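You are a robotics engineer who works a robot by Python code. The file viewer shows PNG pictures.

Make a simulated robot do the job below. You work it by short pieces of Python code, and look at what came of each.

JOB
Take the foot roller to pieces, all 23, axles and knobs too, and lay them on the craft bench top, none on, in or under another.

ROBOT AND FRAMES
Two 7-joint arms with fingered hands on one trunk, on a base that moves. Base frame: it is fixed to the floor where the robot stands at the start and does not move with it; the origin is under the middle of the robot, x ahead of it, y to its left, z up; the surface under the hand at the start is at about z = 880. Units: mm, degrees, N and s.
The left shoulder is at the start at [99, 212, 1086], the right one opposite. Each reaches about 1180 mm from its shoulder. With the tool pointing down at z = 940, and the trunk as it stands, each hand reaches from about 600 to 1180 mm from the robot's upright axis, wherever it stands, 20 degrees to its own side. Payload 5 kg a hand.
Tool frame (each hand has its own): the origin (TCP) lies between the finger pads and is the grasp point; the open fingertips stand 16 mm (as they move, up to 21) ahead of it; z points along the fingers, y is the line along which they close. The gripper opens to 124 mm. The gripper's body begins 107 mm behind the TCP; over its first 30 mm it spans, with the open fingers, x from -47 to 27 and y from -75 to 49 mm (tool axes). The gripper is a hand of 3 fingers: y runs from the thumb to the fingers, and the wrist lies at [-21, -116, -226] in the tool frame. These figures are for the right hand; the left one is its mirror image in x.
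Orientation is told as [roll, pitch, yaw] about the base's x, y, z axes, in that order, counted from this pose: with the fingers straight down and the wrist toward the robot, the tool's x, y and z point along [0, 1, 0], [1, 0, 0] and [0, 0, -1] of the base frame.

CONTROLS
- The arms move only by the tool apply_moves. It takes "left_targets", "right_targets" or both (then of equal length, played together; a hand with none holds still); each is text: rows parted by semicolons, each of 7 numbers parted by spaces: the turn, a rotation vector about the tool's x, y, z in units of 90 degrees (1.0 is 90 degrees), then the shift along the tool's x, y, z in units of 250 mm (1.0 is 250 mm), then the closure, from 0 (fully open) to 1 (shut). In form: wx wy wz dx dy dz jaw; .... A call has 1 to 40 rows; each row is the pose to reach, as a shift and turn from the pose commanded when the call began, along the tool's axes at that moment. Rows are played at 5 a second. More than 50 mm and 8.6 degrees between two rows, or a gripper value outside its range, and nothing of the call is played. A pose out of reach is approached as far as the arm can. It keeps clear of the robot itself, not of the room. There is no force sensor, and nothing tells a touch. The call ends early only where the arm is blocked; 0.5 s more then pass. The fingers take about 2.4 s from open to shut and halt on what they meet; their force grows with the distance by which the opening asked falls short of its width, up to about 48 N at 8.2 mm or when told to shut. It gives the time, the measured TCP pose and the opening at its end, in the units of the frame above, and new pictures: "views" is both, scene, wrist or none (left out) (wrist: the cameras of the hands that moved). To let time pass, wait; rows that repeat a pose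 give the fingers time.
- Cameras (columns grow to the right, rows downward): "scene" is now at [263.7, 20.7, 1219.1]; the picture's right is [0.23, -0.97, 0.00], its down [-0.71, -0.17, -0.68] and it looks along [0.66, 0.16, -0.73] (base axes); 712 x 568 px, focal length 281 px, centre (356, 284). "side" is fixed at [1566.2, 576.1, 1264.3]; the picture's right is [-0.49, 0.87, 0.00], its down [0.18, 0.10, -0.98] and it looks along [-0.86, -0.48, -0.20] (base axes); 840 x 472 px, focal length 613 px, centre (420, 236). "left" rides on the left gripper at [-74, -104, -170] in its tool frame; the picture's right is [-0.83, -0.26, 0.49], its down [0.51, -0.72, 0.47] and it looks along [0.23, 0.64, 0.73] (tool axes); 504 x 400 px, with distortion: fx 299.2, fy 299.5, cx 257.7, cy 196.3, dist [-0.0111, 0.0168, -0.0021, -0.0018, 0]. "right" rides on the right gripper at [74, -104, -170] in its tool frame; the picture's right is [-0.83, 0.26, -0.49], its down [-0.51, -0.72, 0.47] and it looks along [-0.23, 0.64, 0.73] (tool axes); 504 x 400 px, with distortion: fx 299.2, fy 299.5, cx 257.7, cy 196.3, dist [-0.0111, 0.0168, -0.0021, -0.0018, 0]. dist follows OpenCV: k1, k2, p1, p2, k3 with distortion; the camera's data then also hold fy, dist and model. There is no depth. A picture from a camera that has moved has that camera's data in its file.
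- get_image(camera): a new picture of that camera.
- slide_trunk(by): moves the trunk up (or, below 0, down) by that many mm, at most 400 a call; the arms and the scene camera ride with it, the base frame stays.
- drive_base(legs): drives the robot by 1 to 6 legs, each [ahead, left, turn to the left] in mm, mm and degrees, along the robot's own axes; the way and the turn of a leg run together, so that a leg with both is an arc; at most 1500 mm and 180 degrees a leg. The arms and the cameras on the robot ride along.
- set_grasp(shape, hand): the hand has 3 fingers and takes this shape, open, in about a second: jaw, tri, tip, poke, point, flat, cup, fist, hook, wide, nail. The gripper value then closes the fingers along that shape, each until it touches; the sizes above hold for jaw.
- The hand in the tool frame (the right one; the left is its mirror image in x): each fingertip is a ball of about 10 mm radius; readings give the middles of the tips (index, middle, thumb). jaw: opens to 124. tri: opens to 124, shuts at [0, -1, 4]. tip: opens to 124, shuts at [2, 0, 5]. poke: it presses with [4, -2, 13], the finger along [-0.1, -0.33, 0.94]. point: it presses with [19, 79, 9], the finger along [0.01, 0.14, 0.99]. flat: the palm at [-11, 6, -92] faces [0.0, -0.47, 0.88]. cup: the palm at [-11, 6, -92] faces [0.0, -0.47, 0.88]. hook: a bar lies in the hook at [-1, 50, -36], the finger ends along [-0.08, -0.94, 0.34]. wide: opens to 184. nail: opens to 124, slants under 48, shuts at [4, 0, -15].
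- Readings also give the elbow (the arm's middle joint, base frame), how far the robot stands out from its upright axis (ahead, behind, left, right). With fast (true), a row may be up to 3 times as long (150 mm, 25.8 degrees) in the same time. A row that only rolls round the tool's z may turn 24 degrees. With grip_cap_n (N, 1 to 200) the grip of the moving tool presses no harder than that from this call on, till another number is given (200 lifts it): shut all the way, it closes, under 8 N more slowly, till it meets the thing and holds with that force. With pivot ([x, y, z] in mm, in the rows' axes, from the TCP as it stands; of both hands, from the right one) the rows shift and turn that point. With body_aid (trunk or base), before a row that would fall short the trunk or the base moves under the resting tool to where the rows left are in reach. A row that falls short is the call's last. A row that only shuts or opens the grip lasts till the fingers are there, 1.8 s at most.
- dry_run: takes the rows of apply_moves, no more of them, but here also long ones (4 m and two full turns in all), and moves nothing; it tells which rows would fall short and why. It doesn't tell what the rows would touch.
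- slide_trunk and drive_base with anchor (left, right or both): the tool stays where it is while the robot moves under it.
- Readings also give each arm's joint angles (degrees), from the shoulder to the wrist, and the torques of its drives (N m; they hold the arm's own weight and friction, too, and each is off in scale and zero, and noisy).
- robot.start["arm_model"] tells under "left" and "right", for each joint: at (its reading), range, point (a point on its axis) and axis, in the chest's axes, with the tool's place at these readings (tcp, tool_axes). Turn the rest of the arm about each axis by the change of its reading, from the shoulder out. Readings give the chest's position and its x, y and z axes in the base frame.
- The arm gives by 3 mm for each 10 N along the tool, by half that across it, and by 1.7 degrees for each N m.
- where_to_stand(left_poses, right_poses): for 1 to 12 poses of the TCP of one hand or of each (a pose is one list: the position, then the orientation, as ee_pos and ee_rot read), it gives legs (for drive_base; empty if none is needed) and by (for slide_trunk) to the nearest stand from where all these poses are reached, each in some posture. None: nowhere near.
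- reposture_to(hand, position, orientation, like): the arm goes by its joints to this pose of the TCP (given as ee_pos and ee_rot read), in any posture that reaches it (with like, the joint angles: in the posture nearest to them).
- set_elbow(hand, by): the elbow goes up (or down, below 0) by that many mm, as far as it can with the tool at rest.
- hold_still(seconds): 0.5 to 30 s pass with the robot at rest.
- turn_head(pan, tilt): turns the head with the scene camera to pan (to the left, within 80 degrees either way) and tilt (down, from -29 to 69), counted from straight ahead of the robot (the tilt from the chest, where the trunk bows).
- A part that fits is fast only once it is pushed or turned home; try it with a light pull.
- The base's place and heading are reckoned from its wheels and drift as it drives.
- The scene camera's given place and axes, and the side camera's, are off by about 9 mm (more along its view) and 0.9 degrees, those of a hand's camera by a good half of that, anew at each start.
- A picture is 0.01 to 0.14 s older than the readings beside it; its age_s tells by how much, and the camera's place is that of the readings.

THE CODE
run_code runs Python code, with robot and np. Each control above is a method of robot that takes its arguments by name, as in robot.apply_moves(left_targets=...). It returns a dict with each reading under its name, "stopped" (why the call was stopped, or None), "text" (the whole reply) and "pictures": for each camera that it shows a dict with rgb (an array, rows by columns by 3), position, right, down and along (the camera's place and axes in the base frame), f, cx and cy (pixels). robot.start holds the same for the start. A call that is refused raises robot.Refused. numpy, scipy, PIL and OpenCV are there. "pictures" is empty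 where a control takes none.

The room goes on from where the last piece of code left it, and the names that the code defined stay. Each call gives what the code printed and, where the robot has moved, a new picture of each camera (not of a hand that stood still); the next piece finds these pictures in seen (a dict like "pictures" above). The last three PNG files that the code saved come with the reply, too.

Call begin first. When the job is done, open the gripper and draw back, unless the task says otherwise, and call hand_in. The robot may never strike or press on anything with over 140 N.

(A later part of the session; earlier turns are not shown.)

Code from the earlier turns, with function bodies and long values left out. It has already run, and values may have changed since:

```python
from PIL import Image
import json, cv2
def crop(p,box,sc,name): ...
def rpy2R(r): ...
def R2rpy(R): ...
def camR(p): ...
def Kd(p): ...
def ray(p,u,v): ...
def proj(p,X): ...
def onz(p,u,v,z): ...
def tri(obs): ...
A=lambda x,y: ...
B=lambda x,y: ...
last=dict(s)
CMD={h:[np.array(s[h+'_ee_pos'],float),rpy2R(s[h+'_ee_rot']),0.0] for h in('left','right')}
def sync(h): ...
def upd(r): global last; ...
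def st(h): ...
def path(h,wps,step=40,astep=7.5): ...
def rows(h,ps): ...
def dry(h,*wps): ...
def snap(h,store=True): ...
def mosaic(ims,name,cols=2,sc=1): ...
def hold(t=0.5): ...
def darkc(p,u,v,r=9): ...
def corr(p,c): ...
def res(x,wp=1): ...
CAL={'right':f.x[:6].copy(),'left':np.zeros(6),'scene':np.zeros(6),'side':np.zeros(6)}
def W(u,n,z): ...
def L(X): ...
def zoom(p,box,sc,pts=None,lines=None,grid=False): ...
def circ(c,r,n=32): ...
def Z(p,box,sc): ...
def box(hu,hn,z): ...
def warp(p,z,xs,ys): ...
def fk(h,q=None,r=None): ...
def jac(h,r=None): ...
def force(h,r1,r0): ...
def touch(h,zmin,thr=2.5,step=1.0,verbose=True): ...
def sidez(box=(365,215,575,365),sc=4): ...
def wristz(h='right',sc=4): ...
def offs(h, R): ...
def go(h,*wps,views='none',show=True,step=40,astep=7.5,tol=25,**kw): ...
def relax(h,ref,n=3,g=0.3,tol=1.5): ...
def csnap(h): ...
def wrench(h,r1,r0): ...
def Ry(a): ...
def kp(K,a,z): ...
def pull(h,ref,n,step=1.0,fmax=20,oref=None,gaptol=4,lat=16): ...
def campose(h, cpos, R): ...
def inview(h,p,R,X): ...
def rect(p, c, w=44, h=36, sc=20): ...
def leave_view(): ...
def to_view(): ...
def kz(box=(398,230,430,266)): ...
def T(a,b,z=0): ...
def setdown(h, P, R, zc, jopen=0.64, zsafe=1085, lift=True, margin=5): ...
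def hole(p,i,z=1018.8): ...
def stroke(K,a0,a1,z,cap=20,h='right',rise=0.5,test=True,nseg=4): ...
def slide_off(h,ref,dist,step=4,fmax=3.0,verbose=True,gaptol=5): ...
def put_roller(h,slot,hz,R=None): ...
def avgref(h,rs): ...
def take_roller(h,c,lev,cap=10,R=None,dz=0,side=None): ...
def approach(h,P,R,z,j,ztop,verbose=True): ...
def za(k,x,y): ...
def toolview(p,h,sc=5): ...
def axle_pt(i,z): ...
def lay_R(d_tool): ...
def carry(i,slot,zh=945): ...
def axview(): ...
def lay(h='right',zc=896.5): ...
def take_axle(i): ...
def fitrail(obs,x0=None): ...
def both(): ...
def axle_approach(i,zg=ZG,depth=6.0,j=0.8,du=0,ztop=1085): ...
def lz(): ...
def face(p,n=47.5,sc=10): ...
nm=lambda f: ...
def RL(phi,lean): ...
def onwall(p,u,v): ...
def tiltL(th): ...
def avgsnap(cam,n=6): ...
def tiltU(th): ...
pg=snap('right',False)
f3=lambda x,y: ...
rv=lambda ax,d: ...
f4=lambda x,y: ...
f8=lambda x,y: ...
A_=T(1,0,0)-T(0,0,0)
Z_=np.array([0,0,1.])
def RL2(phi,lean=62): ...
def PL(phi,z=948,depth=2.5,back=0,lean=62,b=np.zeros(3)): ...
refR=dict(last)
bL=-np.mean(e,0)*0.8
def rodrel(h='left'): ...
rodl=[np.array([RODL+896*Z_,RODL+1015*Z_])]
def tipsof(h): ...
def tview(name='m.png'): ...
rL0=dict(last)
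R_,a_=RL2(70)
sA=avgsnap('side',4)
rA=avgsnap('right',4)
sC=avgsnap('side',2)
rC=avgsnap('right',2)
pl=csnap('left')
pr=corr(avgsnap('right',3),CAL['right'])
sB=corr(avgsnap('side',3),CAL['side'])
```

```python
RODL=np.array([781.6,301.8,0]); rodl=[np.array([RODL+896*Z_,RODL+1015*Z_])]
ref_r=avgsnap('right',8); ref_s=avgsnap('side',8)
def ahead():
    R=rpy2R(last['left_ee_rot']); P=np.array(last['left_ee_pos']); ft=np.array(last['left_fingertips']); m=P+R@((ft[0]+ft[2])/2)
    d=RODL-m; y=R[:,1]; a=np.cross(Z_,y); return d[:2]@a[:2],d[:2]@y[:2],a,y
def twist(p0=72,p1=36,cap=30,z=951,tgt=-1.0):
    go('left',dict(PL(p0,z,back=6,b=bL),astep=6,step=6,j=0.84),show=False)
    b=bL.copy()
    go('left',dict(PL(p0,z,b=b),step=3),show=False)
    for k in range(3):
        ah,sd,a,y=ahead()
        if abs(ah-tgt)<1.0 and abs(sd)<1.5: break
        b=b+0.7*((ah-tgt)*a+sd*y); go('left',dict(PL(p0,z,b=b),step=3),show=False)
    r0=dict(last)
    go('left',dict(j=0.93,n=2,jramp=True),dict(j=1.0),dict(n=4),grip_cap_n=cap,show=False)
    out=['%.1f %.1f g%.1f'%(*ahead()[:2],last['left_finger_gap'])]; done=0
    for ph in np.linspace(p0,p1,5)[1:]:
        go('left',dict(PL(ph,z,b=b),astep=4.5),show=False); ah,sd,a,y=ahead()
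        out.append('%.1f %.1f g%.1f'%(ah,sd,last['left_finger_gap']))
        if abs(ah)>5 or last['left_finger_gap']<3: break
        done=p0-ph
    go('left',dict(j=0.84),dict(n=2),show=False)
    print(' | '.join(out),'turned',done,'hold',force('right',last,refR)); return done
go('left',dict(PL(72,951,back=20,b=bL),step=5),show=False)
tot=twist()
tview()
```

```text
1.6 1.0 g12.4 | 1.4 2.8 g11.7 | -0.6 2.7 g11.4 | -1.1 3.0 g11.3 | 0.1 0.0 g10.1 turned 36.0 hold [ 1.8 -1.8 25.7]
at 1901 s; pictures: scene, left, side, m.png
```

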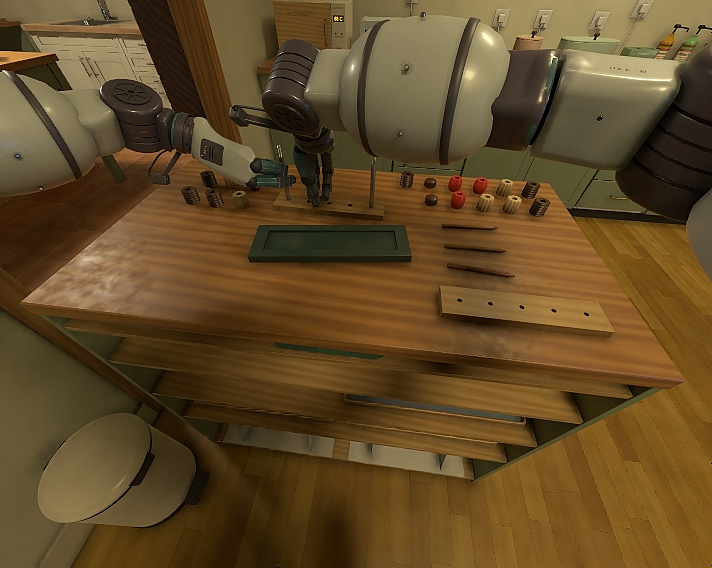

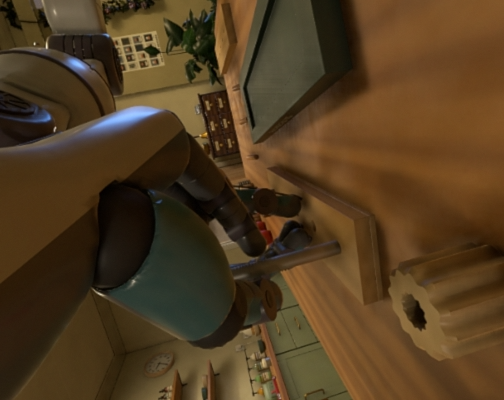

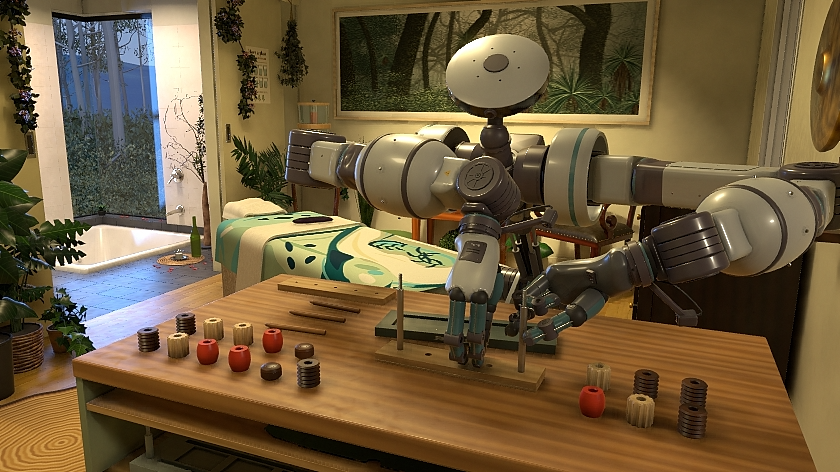

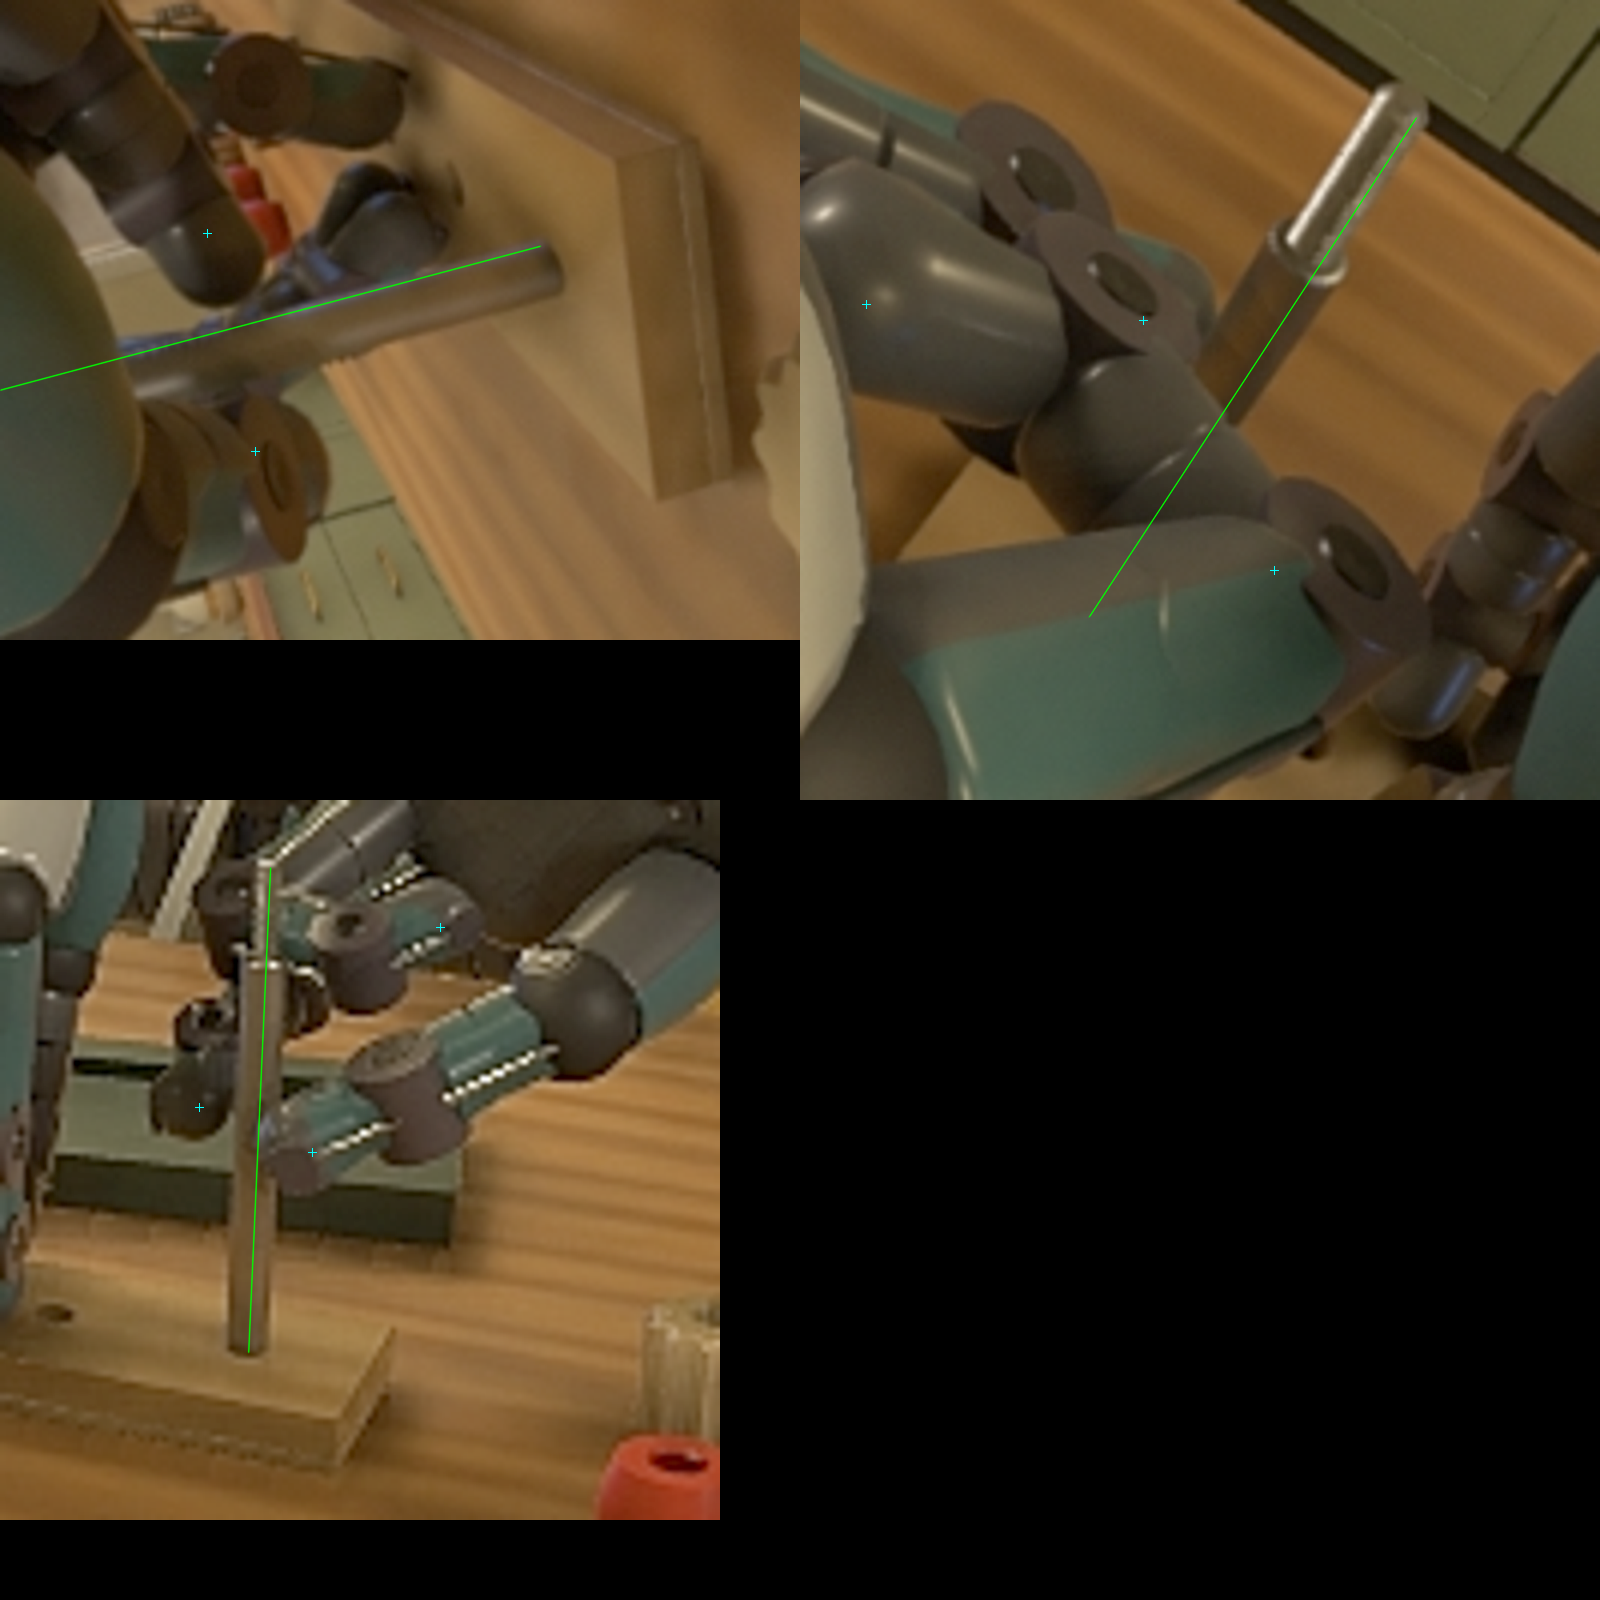

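```python
for i in range(10):
    d=twist(cap=38 if i<5 else 45,z=953); tot+=d
    if d<36: break
print('total',tot)
go('left',dict(PL(70,958,back=8,b=bL),astep=6,j=0.8),dict(PL(70,964,back=33,b=bL),step=6),show=False)
now_r=avgsnap('right',8); now_s=avgsnap('side',8)
def shift(a,b,box):
    g=lambda p:cv2.cvtColor(p['rgb'],cv2.COLOR_RGB2GRAY).astype(np.float32)
    x0,y0,x1,y1=box; M=np.array([[1,0,x0],[0,1,y0]],np.float32)
    cc,M=cv2.findTransformECC(g(a)[y0:y1,x0:x1],g(b),M,cv2.MOTION_TRANSLATION,(3,200,1e-6),None,1); return np.round([M[0,2]-x0,M[1,2]-y0,cc],2)
np.set_printoptions(precision=2)
print('right shoulder',shift(ref_r,now_r,(213,108,240,136)),'foot',shift(ref_r,now_r,(156,200,182,224)),'hole',shift(ref_r,now_r,(215,233,237,254)))
print('side shoulder',shift(ref_s,now_s,(517,302,530,313)),'foot',shift(ref_s,now_s,(514,366,528,377)))
np.set_printoptions(precision=1)
mosaic([zoom(ref_r,(130,65,270,260),5),zoom(now_r,(130,65,270,260),5)],'m.png',2)
```

```text
0.1 1.0 g13.2 | 0.8 1.1 g12.6 | -0.3 1.6 g11.6 | -4.2 -2.1 g10.2 | -3.7 -0.5 g5.8 turned 36.0 hold [-1.   1.8 25.2]
-2.1 -3.6 g7.1 | -0.9 -1.8 g7.1 | -2.0 -1.1 g6.4 | 0.4 1.2 g5.3 | -0.7 1.6 g5.2 turned 36.0 hold [-0.7 -3.3 25.4]
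-2.5 -5.9 g6.6 | -1.7 -3.7 g6.1 | -1.0 -3.2 g3.9 | -0.5 -1.3 g3.9 | -0.3 1.7 g3.5 turned 36.0 hold [-0.3  0.5 25.3]
-4.0 -4.7 g1.1 | -4.1 -3.8 g0.8 turned 0 hold [ 2.9  1.6 26.3]
total 144.0
Traceback (most recent call last):
  File "code119", line 13, in <module>
    print('right shoulder',shift(ref_r,now_r,(213,108,240,136)),'foot',shift(ref_r,now_r,(156,200,182,224)),'hole',shift(ref_r,now_r,(215,233,237,254)))
                           ~~~~~^^^^^^^^^^^^^^^^^^^^^^^^^^^^^^^
  File "code119", line 11, in shift
    cc,M=cv2.findTransformECC(g(a)[y0:y1,x0:x1],g(b),M,cv2.MOTION_TRANSLATION,(3,200,1e-6),None,1); return np.round([M[0,2]-x0,M[1,2]-y0,cc],2)
         ~~~~~~~~~~~~~~~~~~~~^^^^^^^^^^^^^^^^^^^^^^^^^^^^^^^^^^^^^^^^^^^^^^^^^^^^^^^^^^^^^^^^^^^^^
cv2.error: OpenCV(4.12.0) /io/opencv/modules/video/src/ecc.cpp:589: error: (-7:Iterations do not converge) The algorithm stopped before its convergence. The correlation is going to be minimized. Images may be uncorrelated or non-overlapped in function 'findTransformECC'
at 1948 s; pictures: scene, left, side
```

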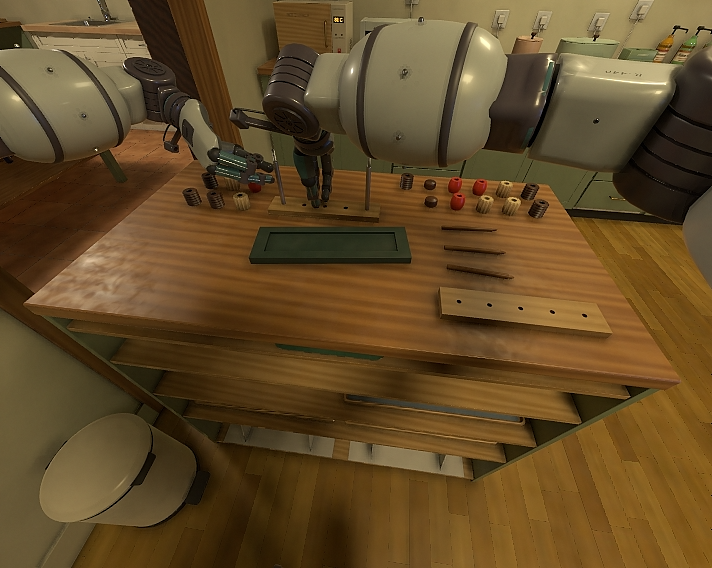

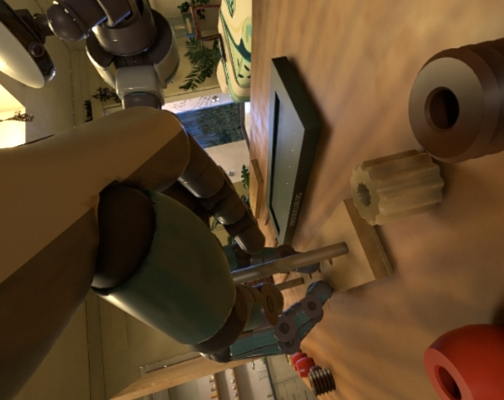

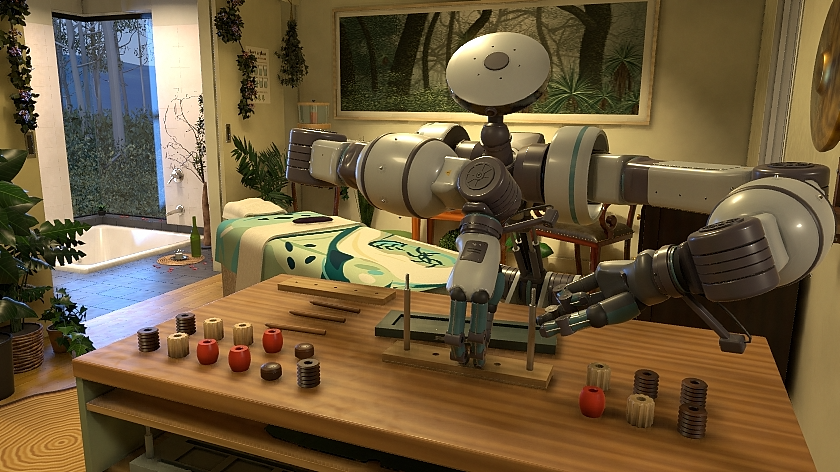

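```python
np.set_printoptions(precision=1)
go('left',dict(d=-15*a_,step=6),show=False)
now_r=avgsnap('right',6); pr2=corr(now_r,CAL['right'])
print(onz(corr(ref_r,CAL['right']),168,212.3,895.5),onz(corr(ref_r,CAL['right']),225.5,122,993))
mosaic([zoom(ref_r,(90,50,270,270),5),zoom(now_r,(90,50,270,270),5)],'m.png',2)
Image.fromarray(zoom(pg,(175,0,245,85),14)).save('t.png')
```

```text
[781.1 302.2 895.5] [780.4 301.9 993. ]
at 1950 s; pictures: scene, left, side, m.png, t.png
```

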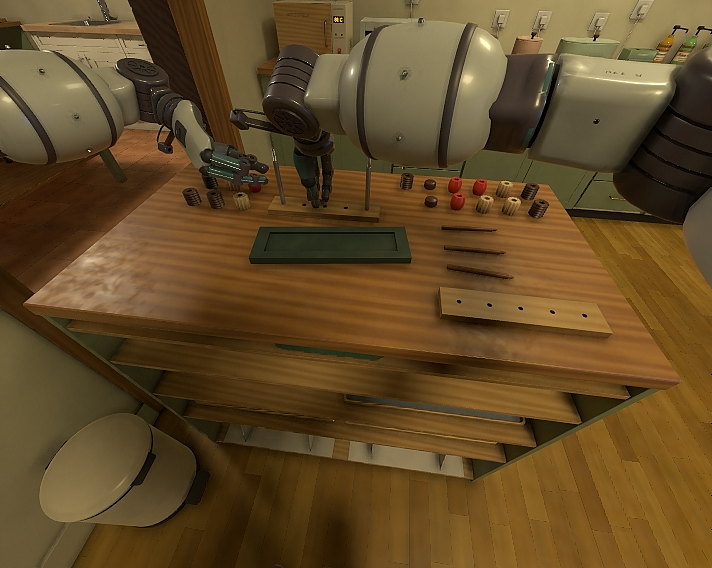

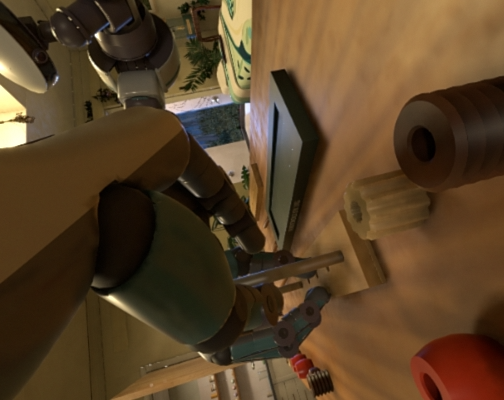

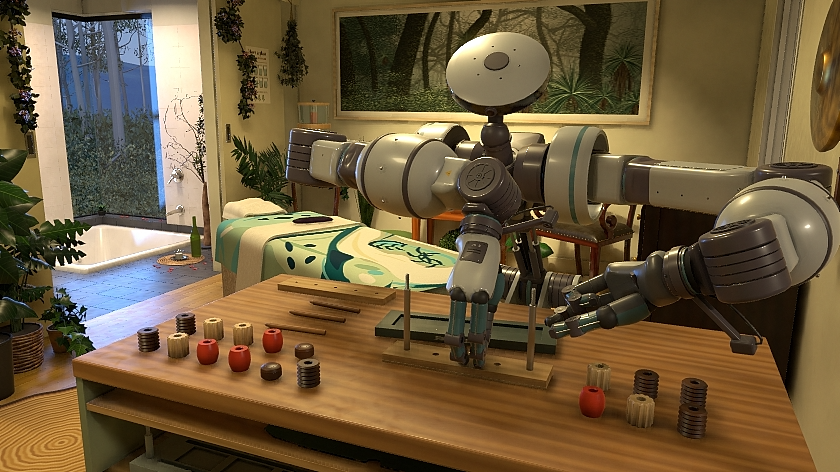

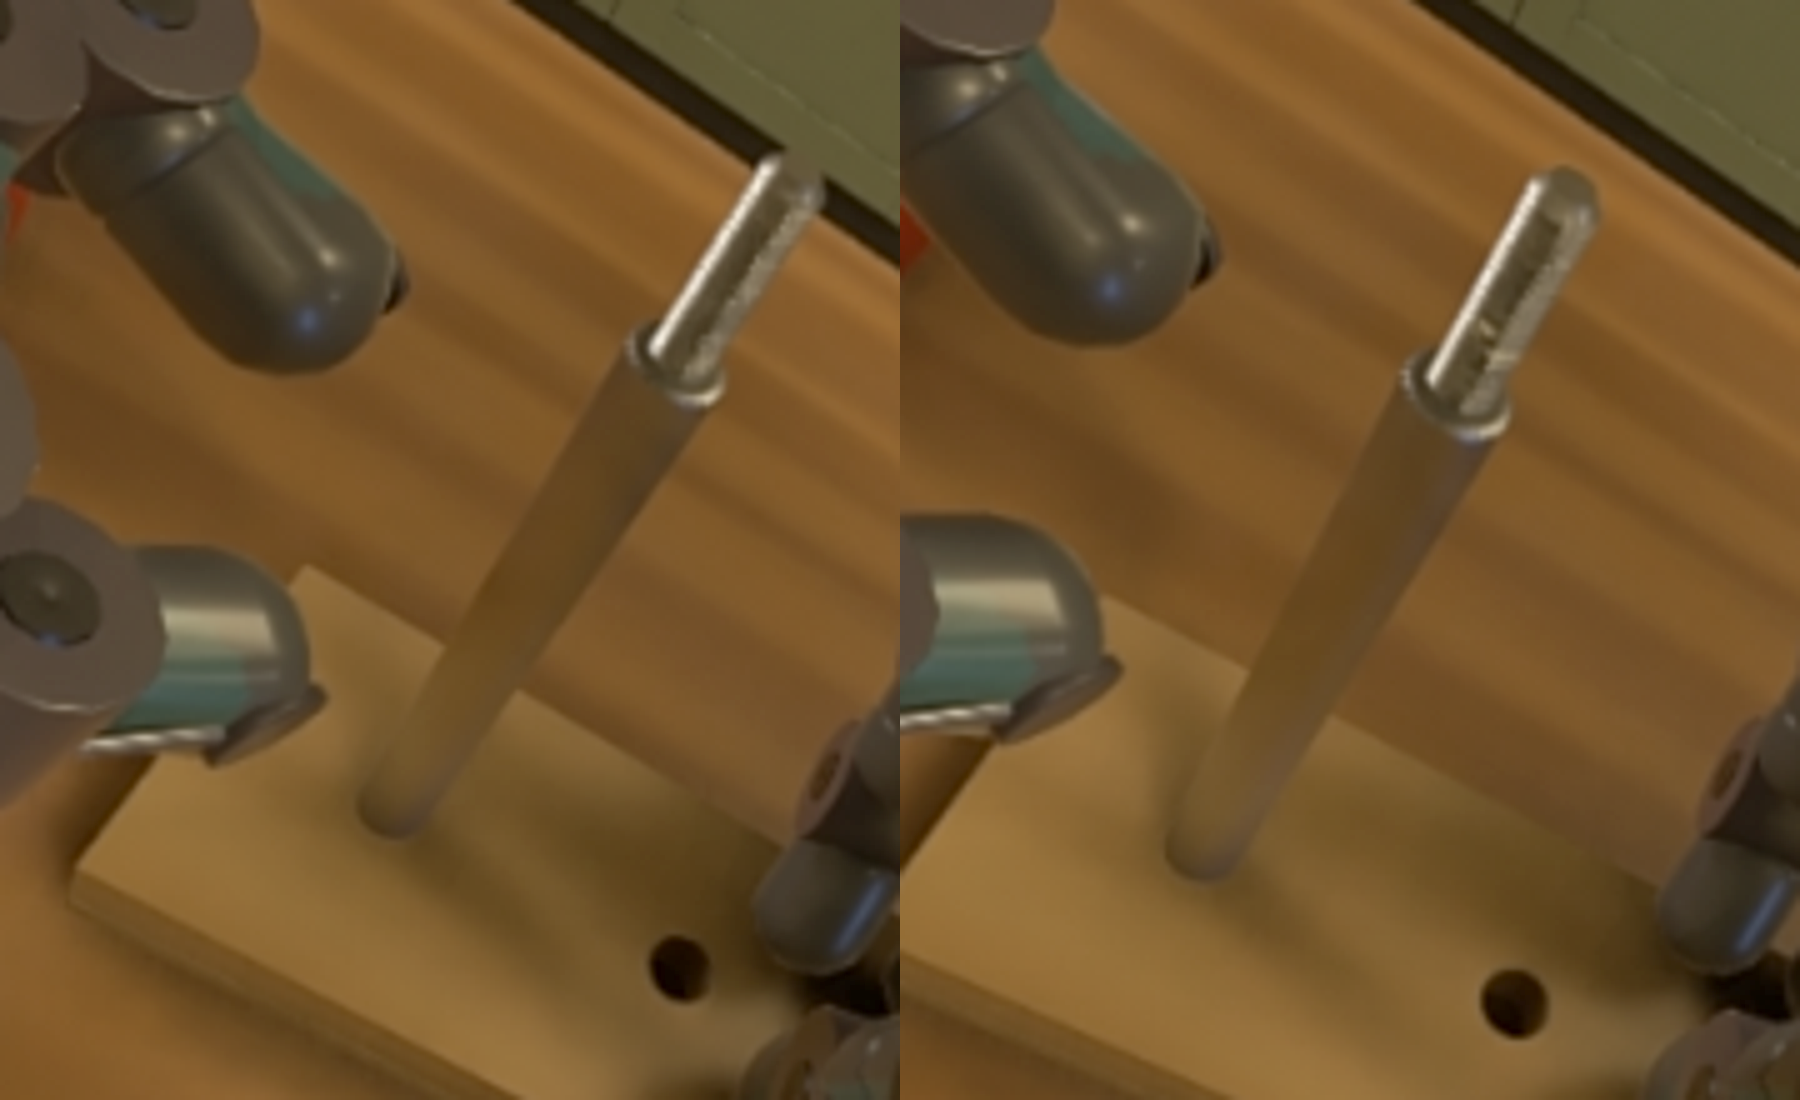

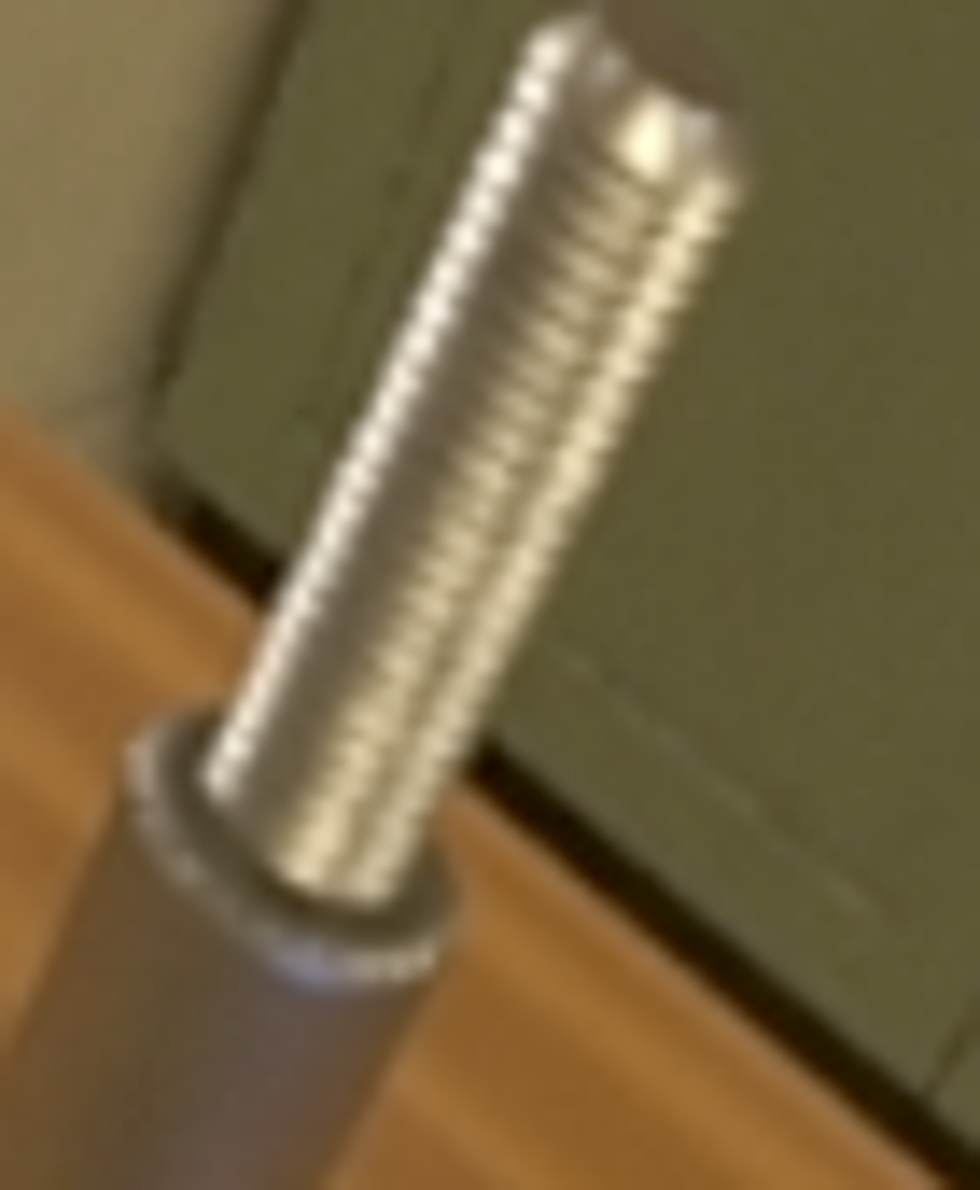

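```python
gray=lambda p:cv2.cvtColor(p['rgb'],cv2.COLOR_RGB2GRAY).astype(np.float32)
TS=gray(now_r)[117:142,189:215].copy(); off=np.array([201.2-189,129.2-117])   # shoulder centre in template
def findsh(p):
    g=gray(p)[80:190,150:280]; m=cv2.matchTemplate(g,TS,cv2.TM_CCOEFF_NORMED); _,mx,_,(x,y)=cv2.minMaxLoc(m)
    dx=0.5*(m[y,x-1]-m[y,x+1])/(m[y,x-1]-2*m[y,x]+m[y,x+1]); dy=0.5*(m[y-1,x]-m[y+1,x])/(m[y-1,x]-2*m[y,x]+m[y+1,x])
    return np.array([150+x+dx,80+y+dy])+off,mx
def locate():
    global RODL,rodl
    p=snap('right',False); uv,mx=findsh(p); X=onz(corr(p,CAL['right']),*uv,993)+[1.2,-0.1,-993]
    if mx>0.6: RODL=X; rodl=[np.array([RODL+896*Z_,RODL+1015*Z_])]
    return X[:2],round(mx,2)
print(findsh(ref_r),findsh(now_r),onz(pr2,90+(1205-900+0.5)/5-0.5,50+(856+0.5)/5-0.5,895.5),locate())
go('left',dict(PL(72,955,back=20,b=bL),step=5),show=False)
t2=0
for i in range(6):
    d=twist(cap=22,z=955,tgt=0.0); t2+=d; print('   ',locate())
    if d<36: break
print(t2); tview()
```

```text
(array([225.9, 122.7]), 0.8622907400131226) (array([201.2, 129.2]), 1.0) [768.2 311.4 895.5] (array([767.5, 310.9]), 1.0)
2.2 2.3 g13.5 | 1.5 1.9 g13.4 | 2.9 1.1 g11.7 | 3.4 1.5 g12.3 | 1.5 1.0 g12.1 turned 36.0 hold [ 1.   0.5 25.9]
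    (array([767.5, 311.1]), 0.93)
0.6 1.7 g10.7 | 0.9 2.7 g10.5 | 1.2 1.3 g10.5 | 2.1 1.9 g9.9 | 2.3 1.4 g9.5 turned 36.0 hold [ 0.6 -0.7 26.5]
    (array([766.9, 309.4]), 0.96)
2.1 1.3 g11.3 | 1.5 2.8 g10.8 | 2.7 3.6 g10.5 | 2.3 3.4 g10.4 | 3.4 3.3 g11.3 turned 36.0 hold [ 1.  -0.2 26.5]
    (array([768.7, 310.6]), 0.95)
0.5 1.0 g13.0 | 0.8 0.9 g12.7 | 1.0 0.8 g12.7 | -0.5 0.0 g11.6 | 0.5 0.7 g11.2 turned 36.0 hold [ 0.9  0.7 25.8]
    (array([768.4, 310.5]), 0.93)
1.4 1.7 g11.2 | 0.9 0.9 g10.8 | 0.6 1.1 g10.7 | -0.1 2.0 g8.8 | -2.9 2.0 g9.2 turned 36.0 hold [ 0.7 -0.3 26.1]
    (array([765.5, 310.1]), 0.94)
1.8 3.5 g10.6 | 1.3 3.6 g9.9 | 1.0 4.9 g9.6 | 0.4 4.3 g10.7 | 1.0 2.9 g9.6 turned 36.0 hold [-1.  -0.7 25.9]
    (array([767.9, 310. ]), 0.94)
216.0
at 2014 s; pictures: scene, left, side, m.png
```

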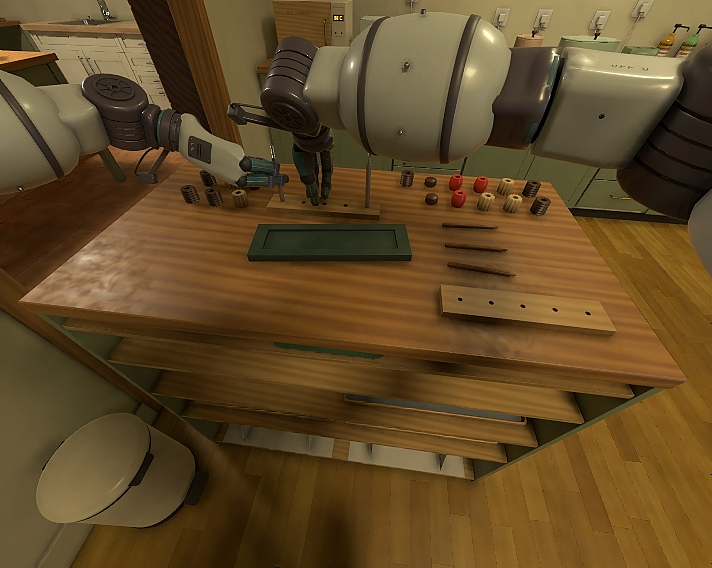

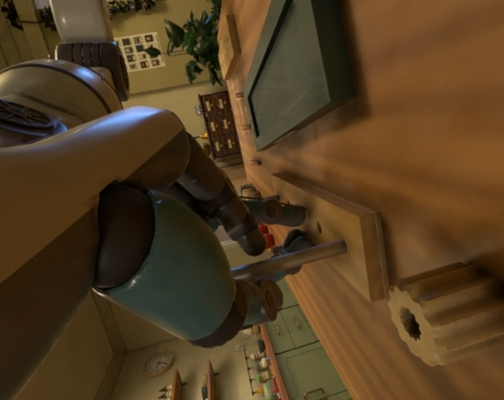

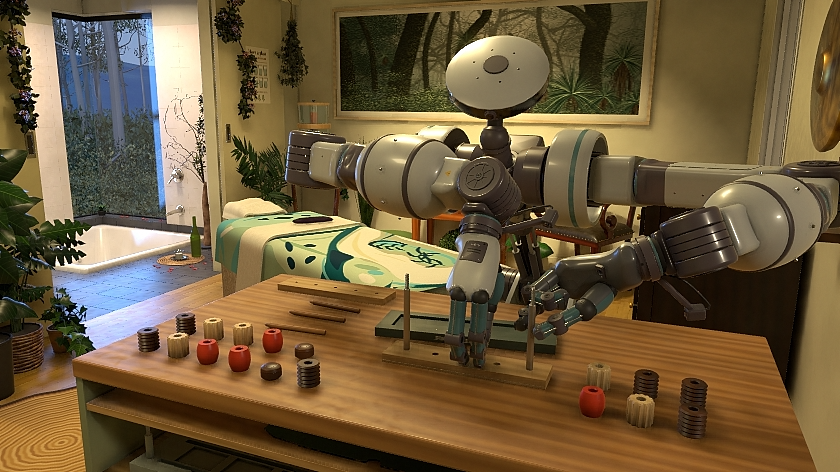

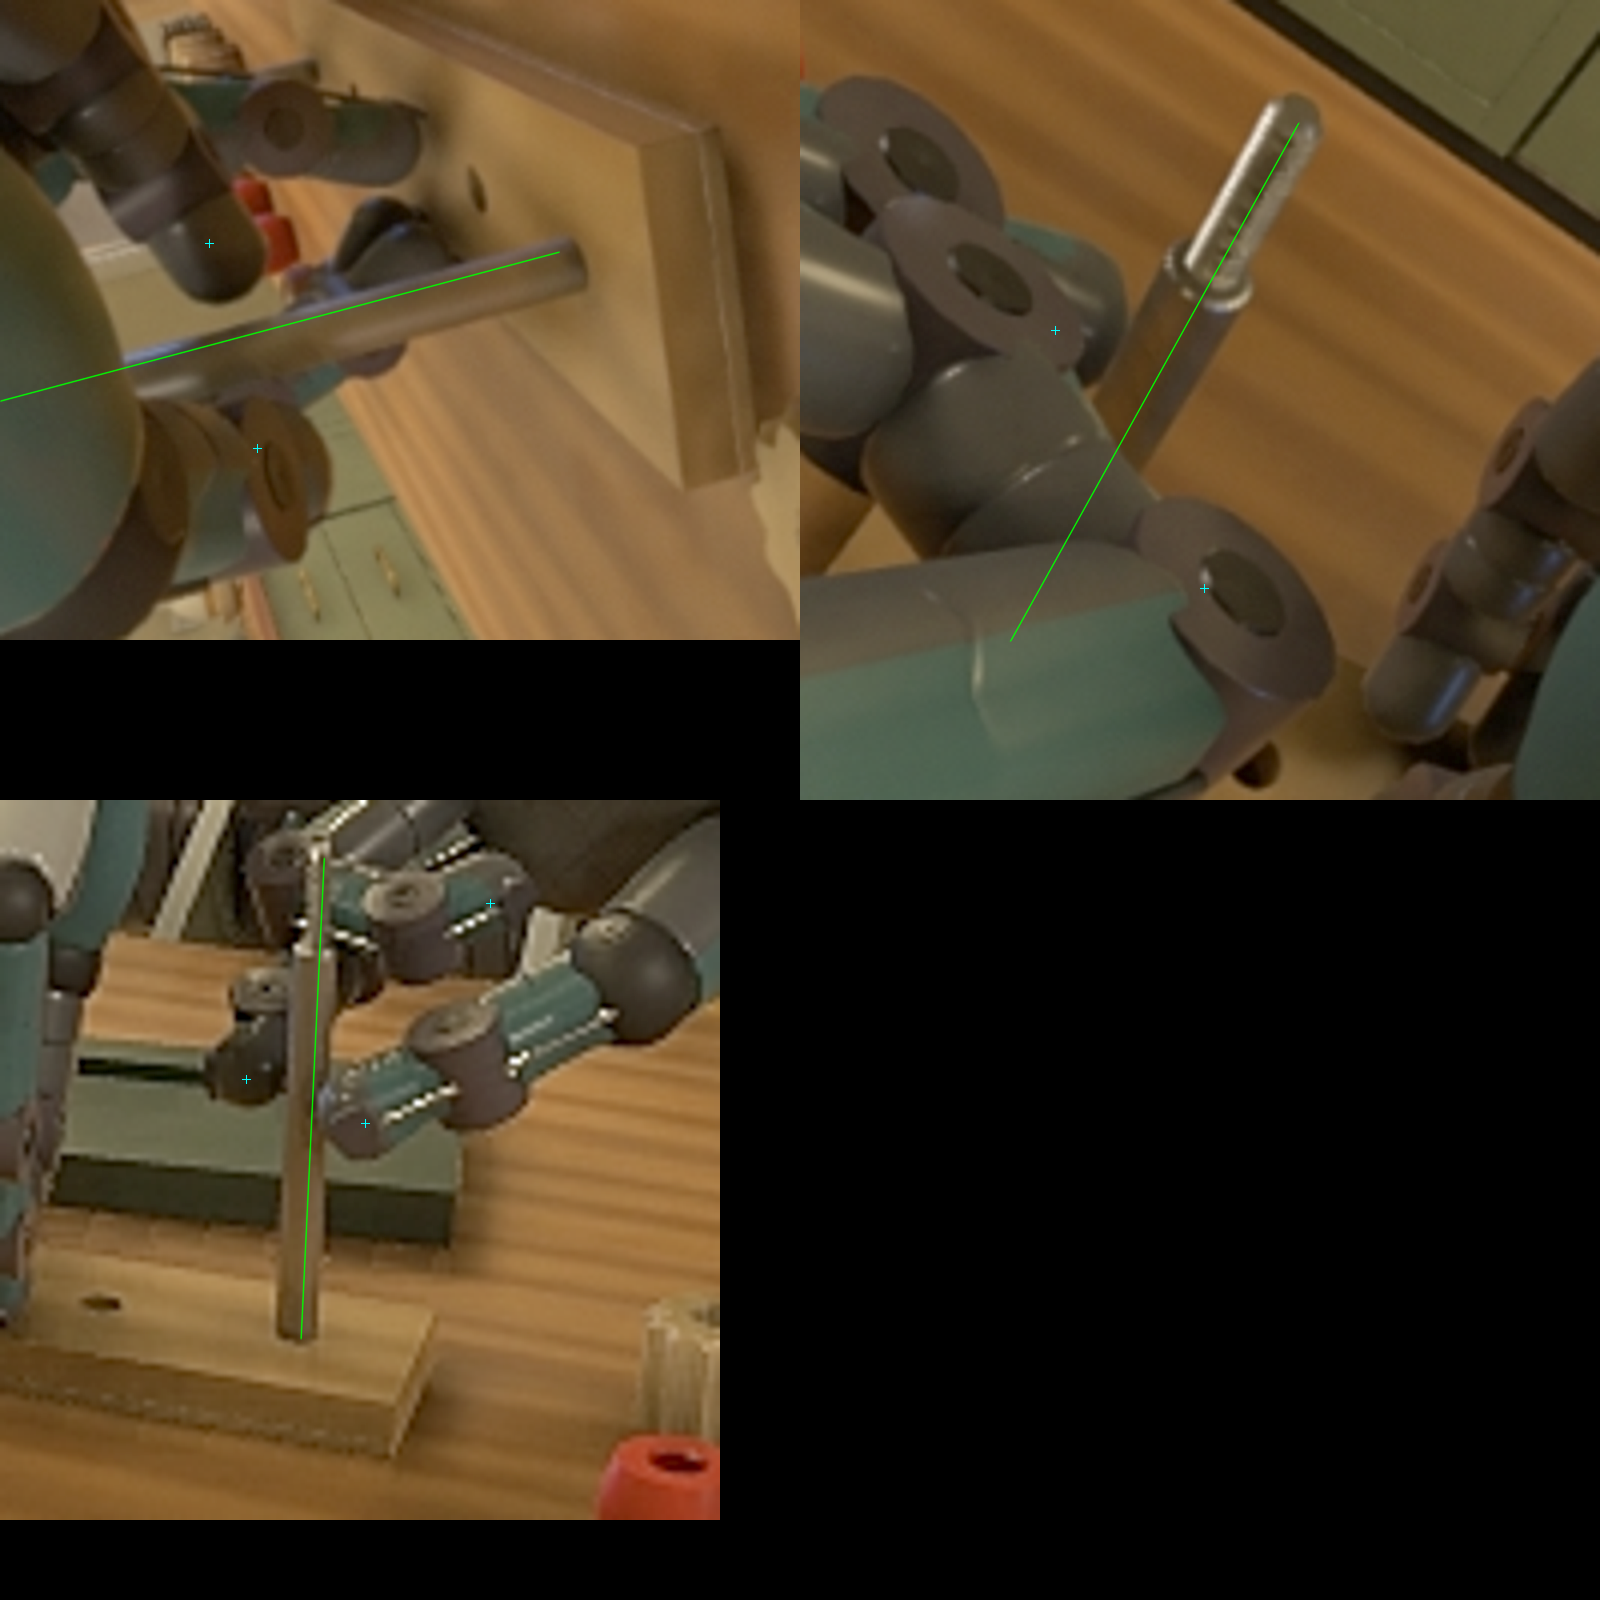

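```python
for i,c in enumerate((30,34,38,42)):
    d=twist(p0=72,p1=42,cap=c,z=953,tgt=0.4); t2+=d; X,mx=locate(); print('   ',X,mx)
    if d<30: break
print(t2)
go('left',dict(PL(70,958,back=8,b=bL),astep=6,j=0.8),dict(PL(70,964,back=42,b=bL),step=6),show=False)
n2_r=avgsnap('right',8); n2_s=avgsnap('side',8)
def shift(a,b,box,rad=14):
    x0,y0,x1,y1=box; sc=8; up=lambda g:cv2.resize(g,None,fx=sc,fy=sc,interpolation=cv2.INTER_CUBIC)
    t=up(gray(a)[y0:y1,x0:x1]); g=up(gray(b)[y0-rad:y1+rad,x0-rad:x1+rad]); m=cv2.matchTemplate(g,t,cv2.TM_CCOEFF_NORMED); _,mx,_,(x,y)=cv2.minMaxLoc(m)
    return '(%.2f %.2f, %.2f)'%(x/sc-rad,y/sc-rad,mx)
print('right shoulder',shift(now_r,n2_r,(189,117,215,142)),'foot',shift(now_r,n2_r,(140,210,164,231)),'hole',shift(now_r,n2_r,(202,240,224,261)))
print('side shoulder',shift(now_s,n2_s,(526,300,539,311),6),'foot',shift(now_s,n2_s,(523,364,537,375),6),'other shoulder',shift(now_s,n2_s,(401,283,414,294),6))
mosaic([zoom(now_r,(110,65,250,260),5),zoom(n2_r,(110,65,250,260),5)],'m.png',2)
mosaic([zoom(now_s,(500,280,560,395),9),zoom(n2_s,(500,280,560,395),9)],'s.png',2)
```

```text
1.7 1.9 g10.6 | 1.8 1.4 g10.6 | 4.3 2.3 g10.1 | 2.1 1.8 g10.0 | 6.8 1.8 g10.1 turned 22.5 hold [ 2.1 -2.3 25.3]
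    [771.1 309.2] 0.95
238.5
right shoulder (3.38 -2.00, 0.95) foot (2.38 -1.75, 0.99) hole (1.25 -1.00, 1.00)
side shoulder (-1.88 0.25, 0.51) foot (-2.00 0.38, 0.98) other shoulder (-1.25 0.00, 0.94)
at 2028 s; pictures: scene, left, side, m.png, s.png
```

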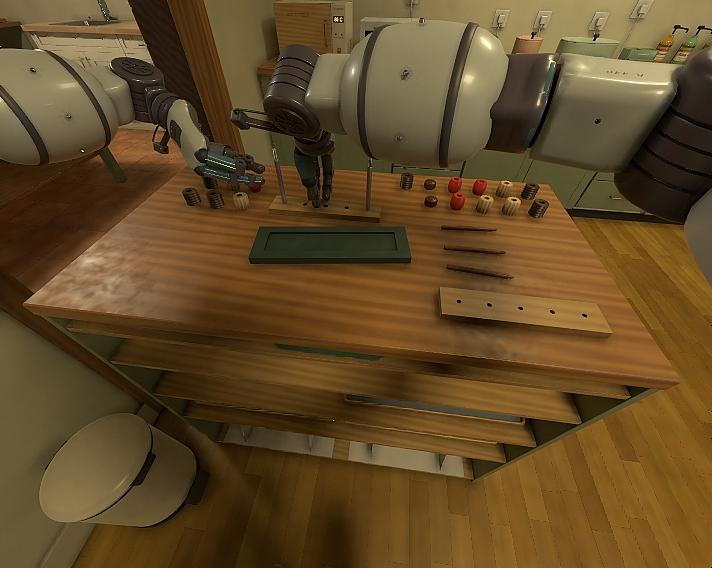

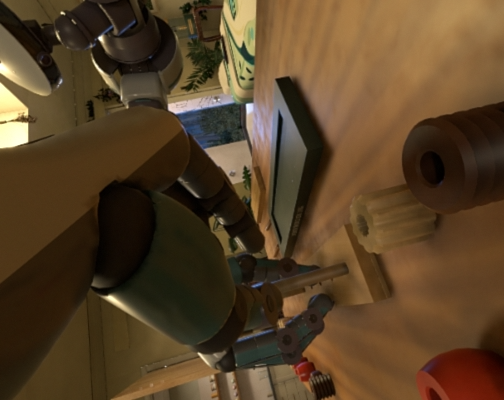

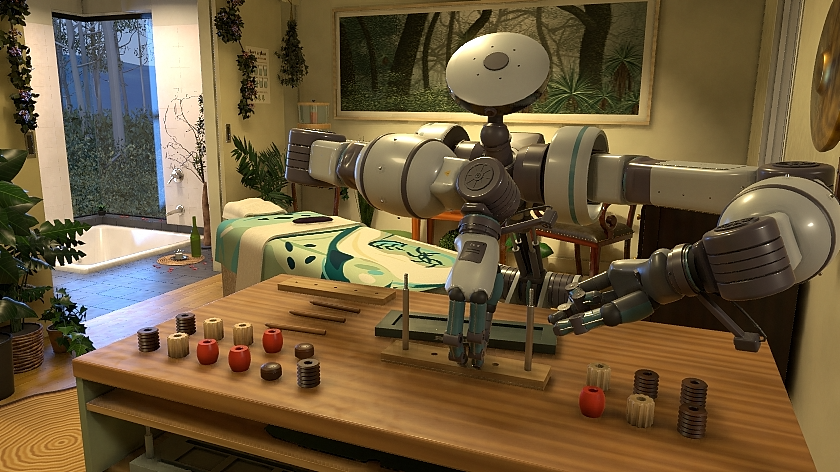

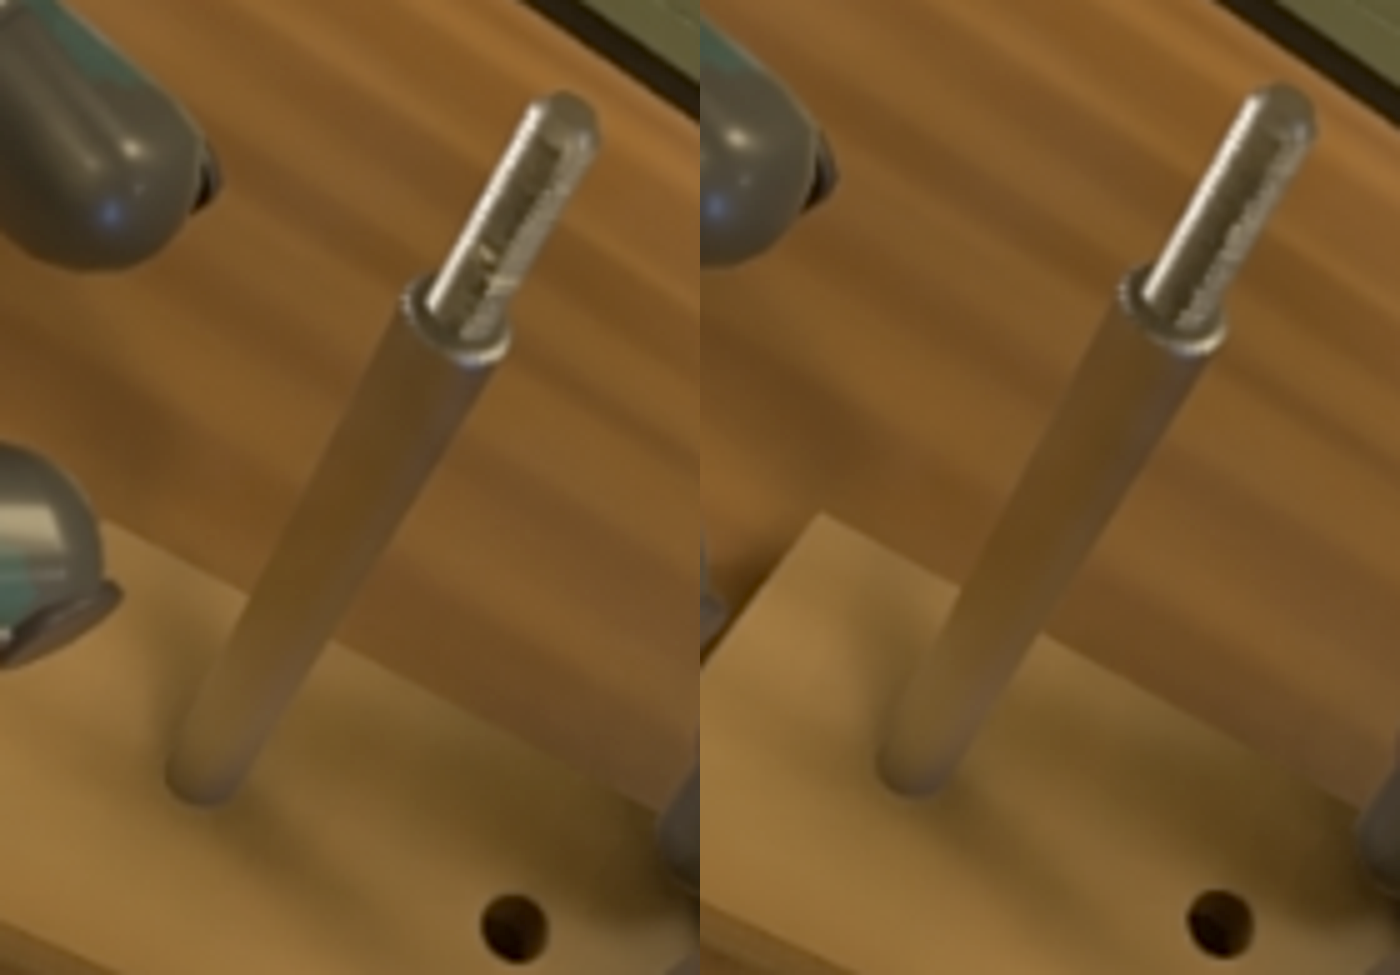

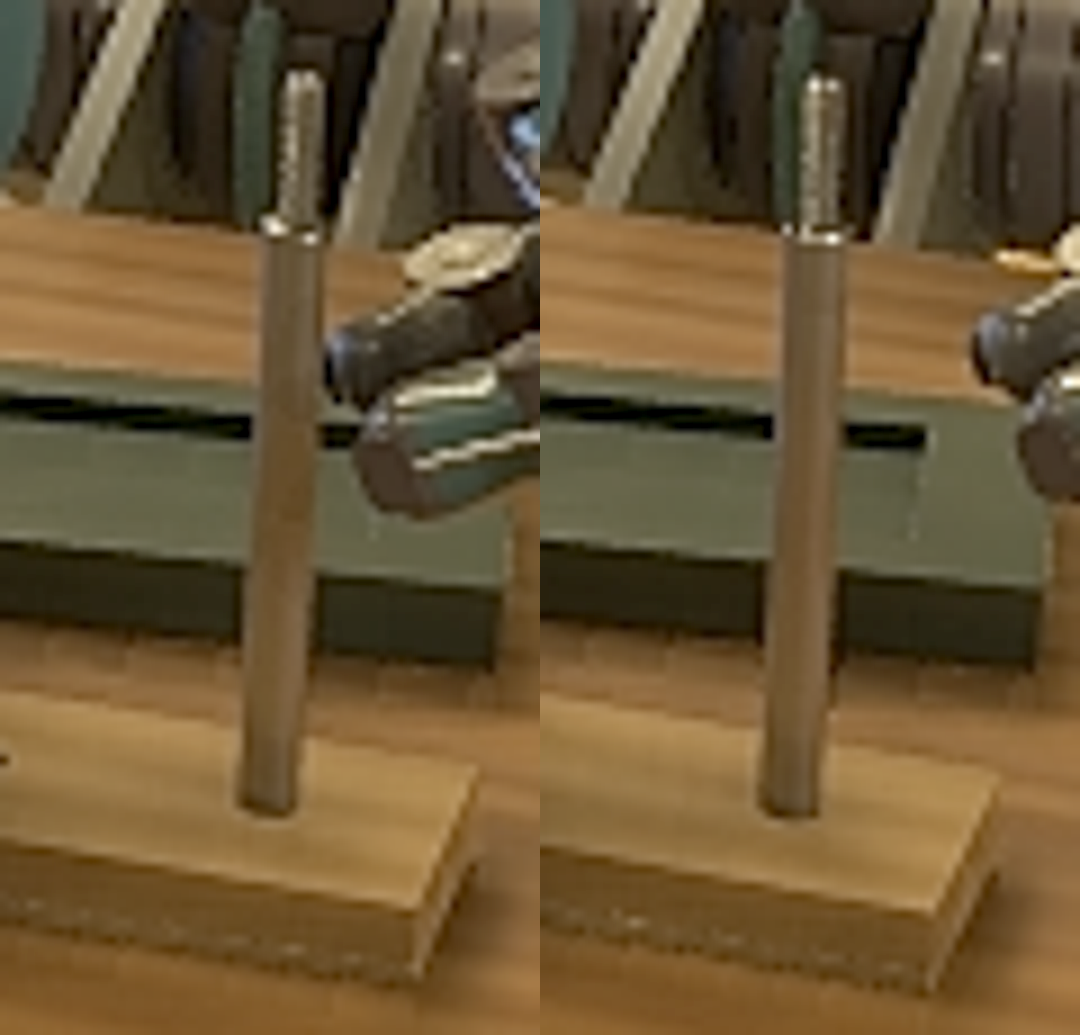

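```python
c=CMD['right'][0].copy()
go('right',dict(p=[c[0],c[1],910],step=2),dict(d=[0,0,7],step=2))
p=csnap('right'); Image.fromarray(zoom(p,(60,60,420,400),4)).save('r.png')
print(locate())
```

```text
right t 2030.5 pos [787.7 233.9 918.1] rot [0.  0.  5.5] gap 11.1 err [-2.7 -1.6  1.1] q [132.3   6.2 -94.1  87.8  60.8 -78.9  80.2]
(array([770.9, 308.9]), 0.91)
at 2030 s; pictures: scene, right, side, r.png
```

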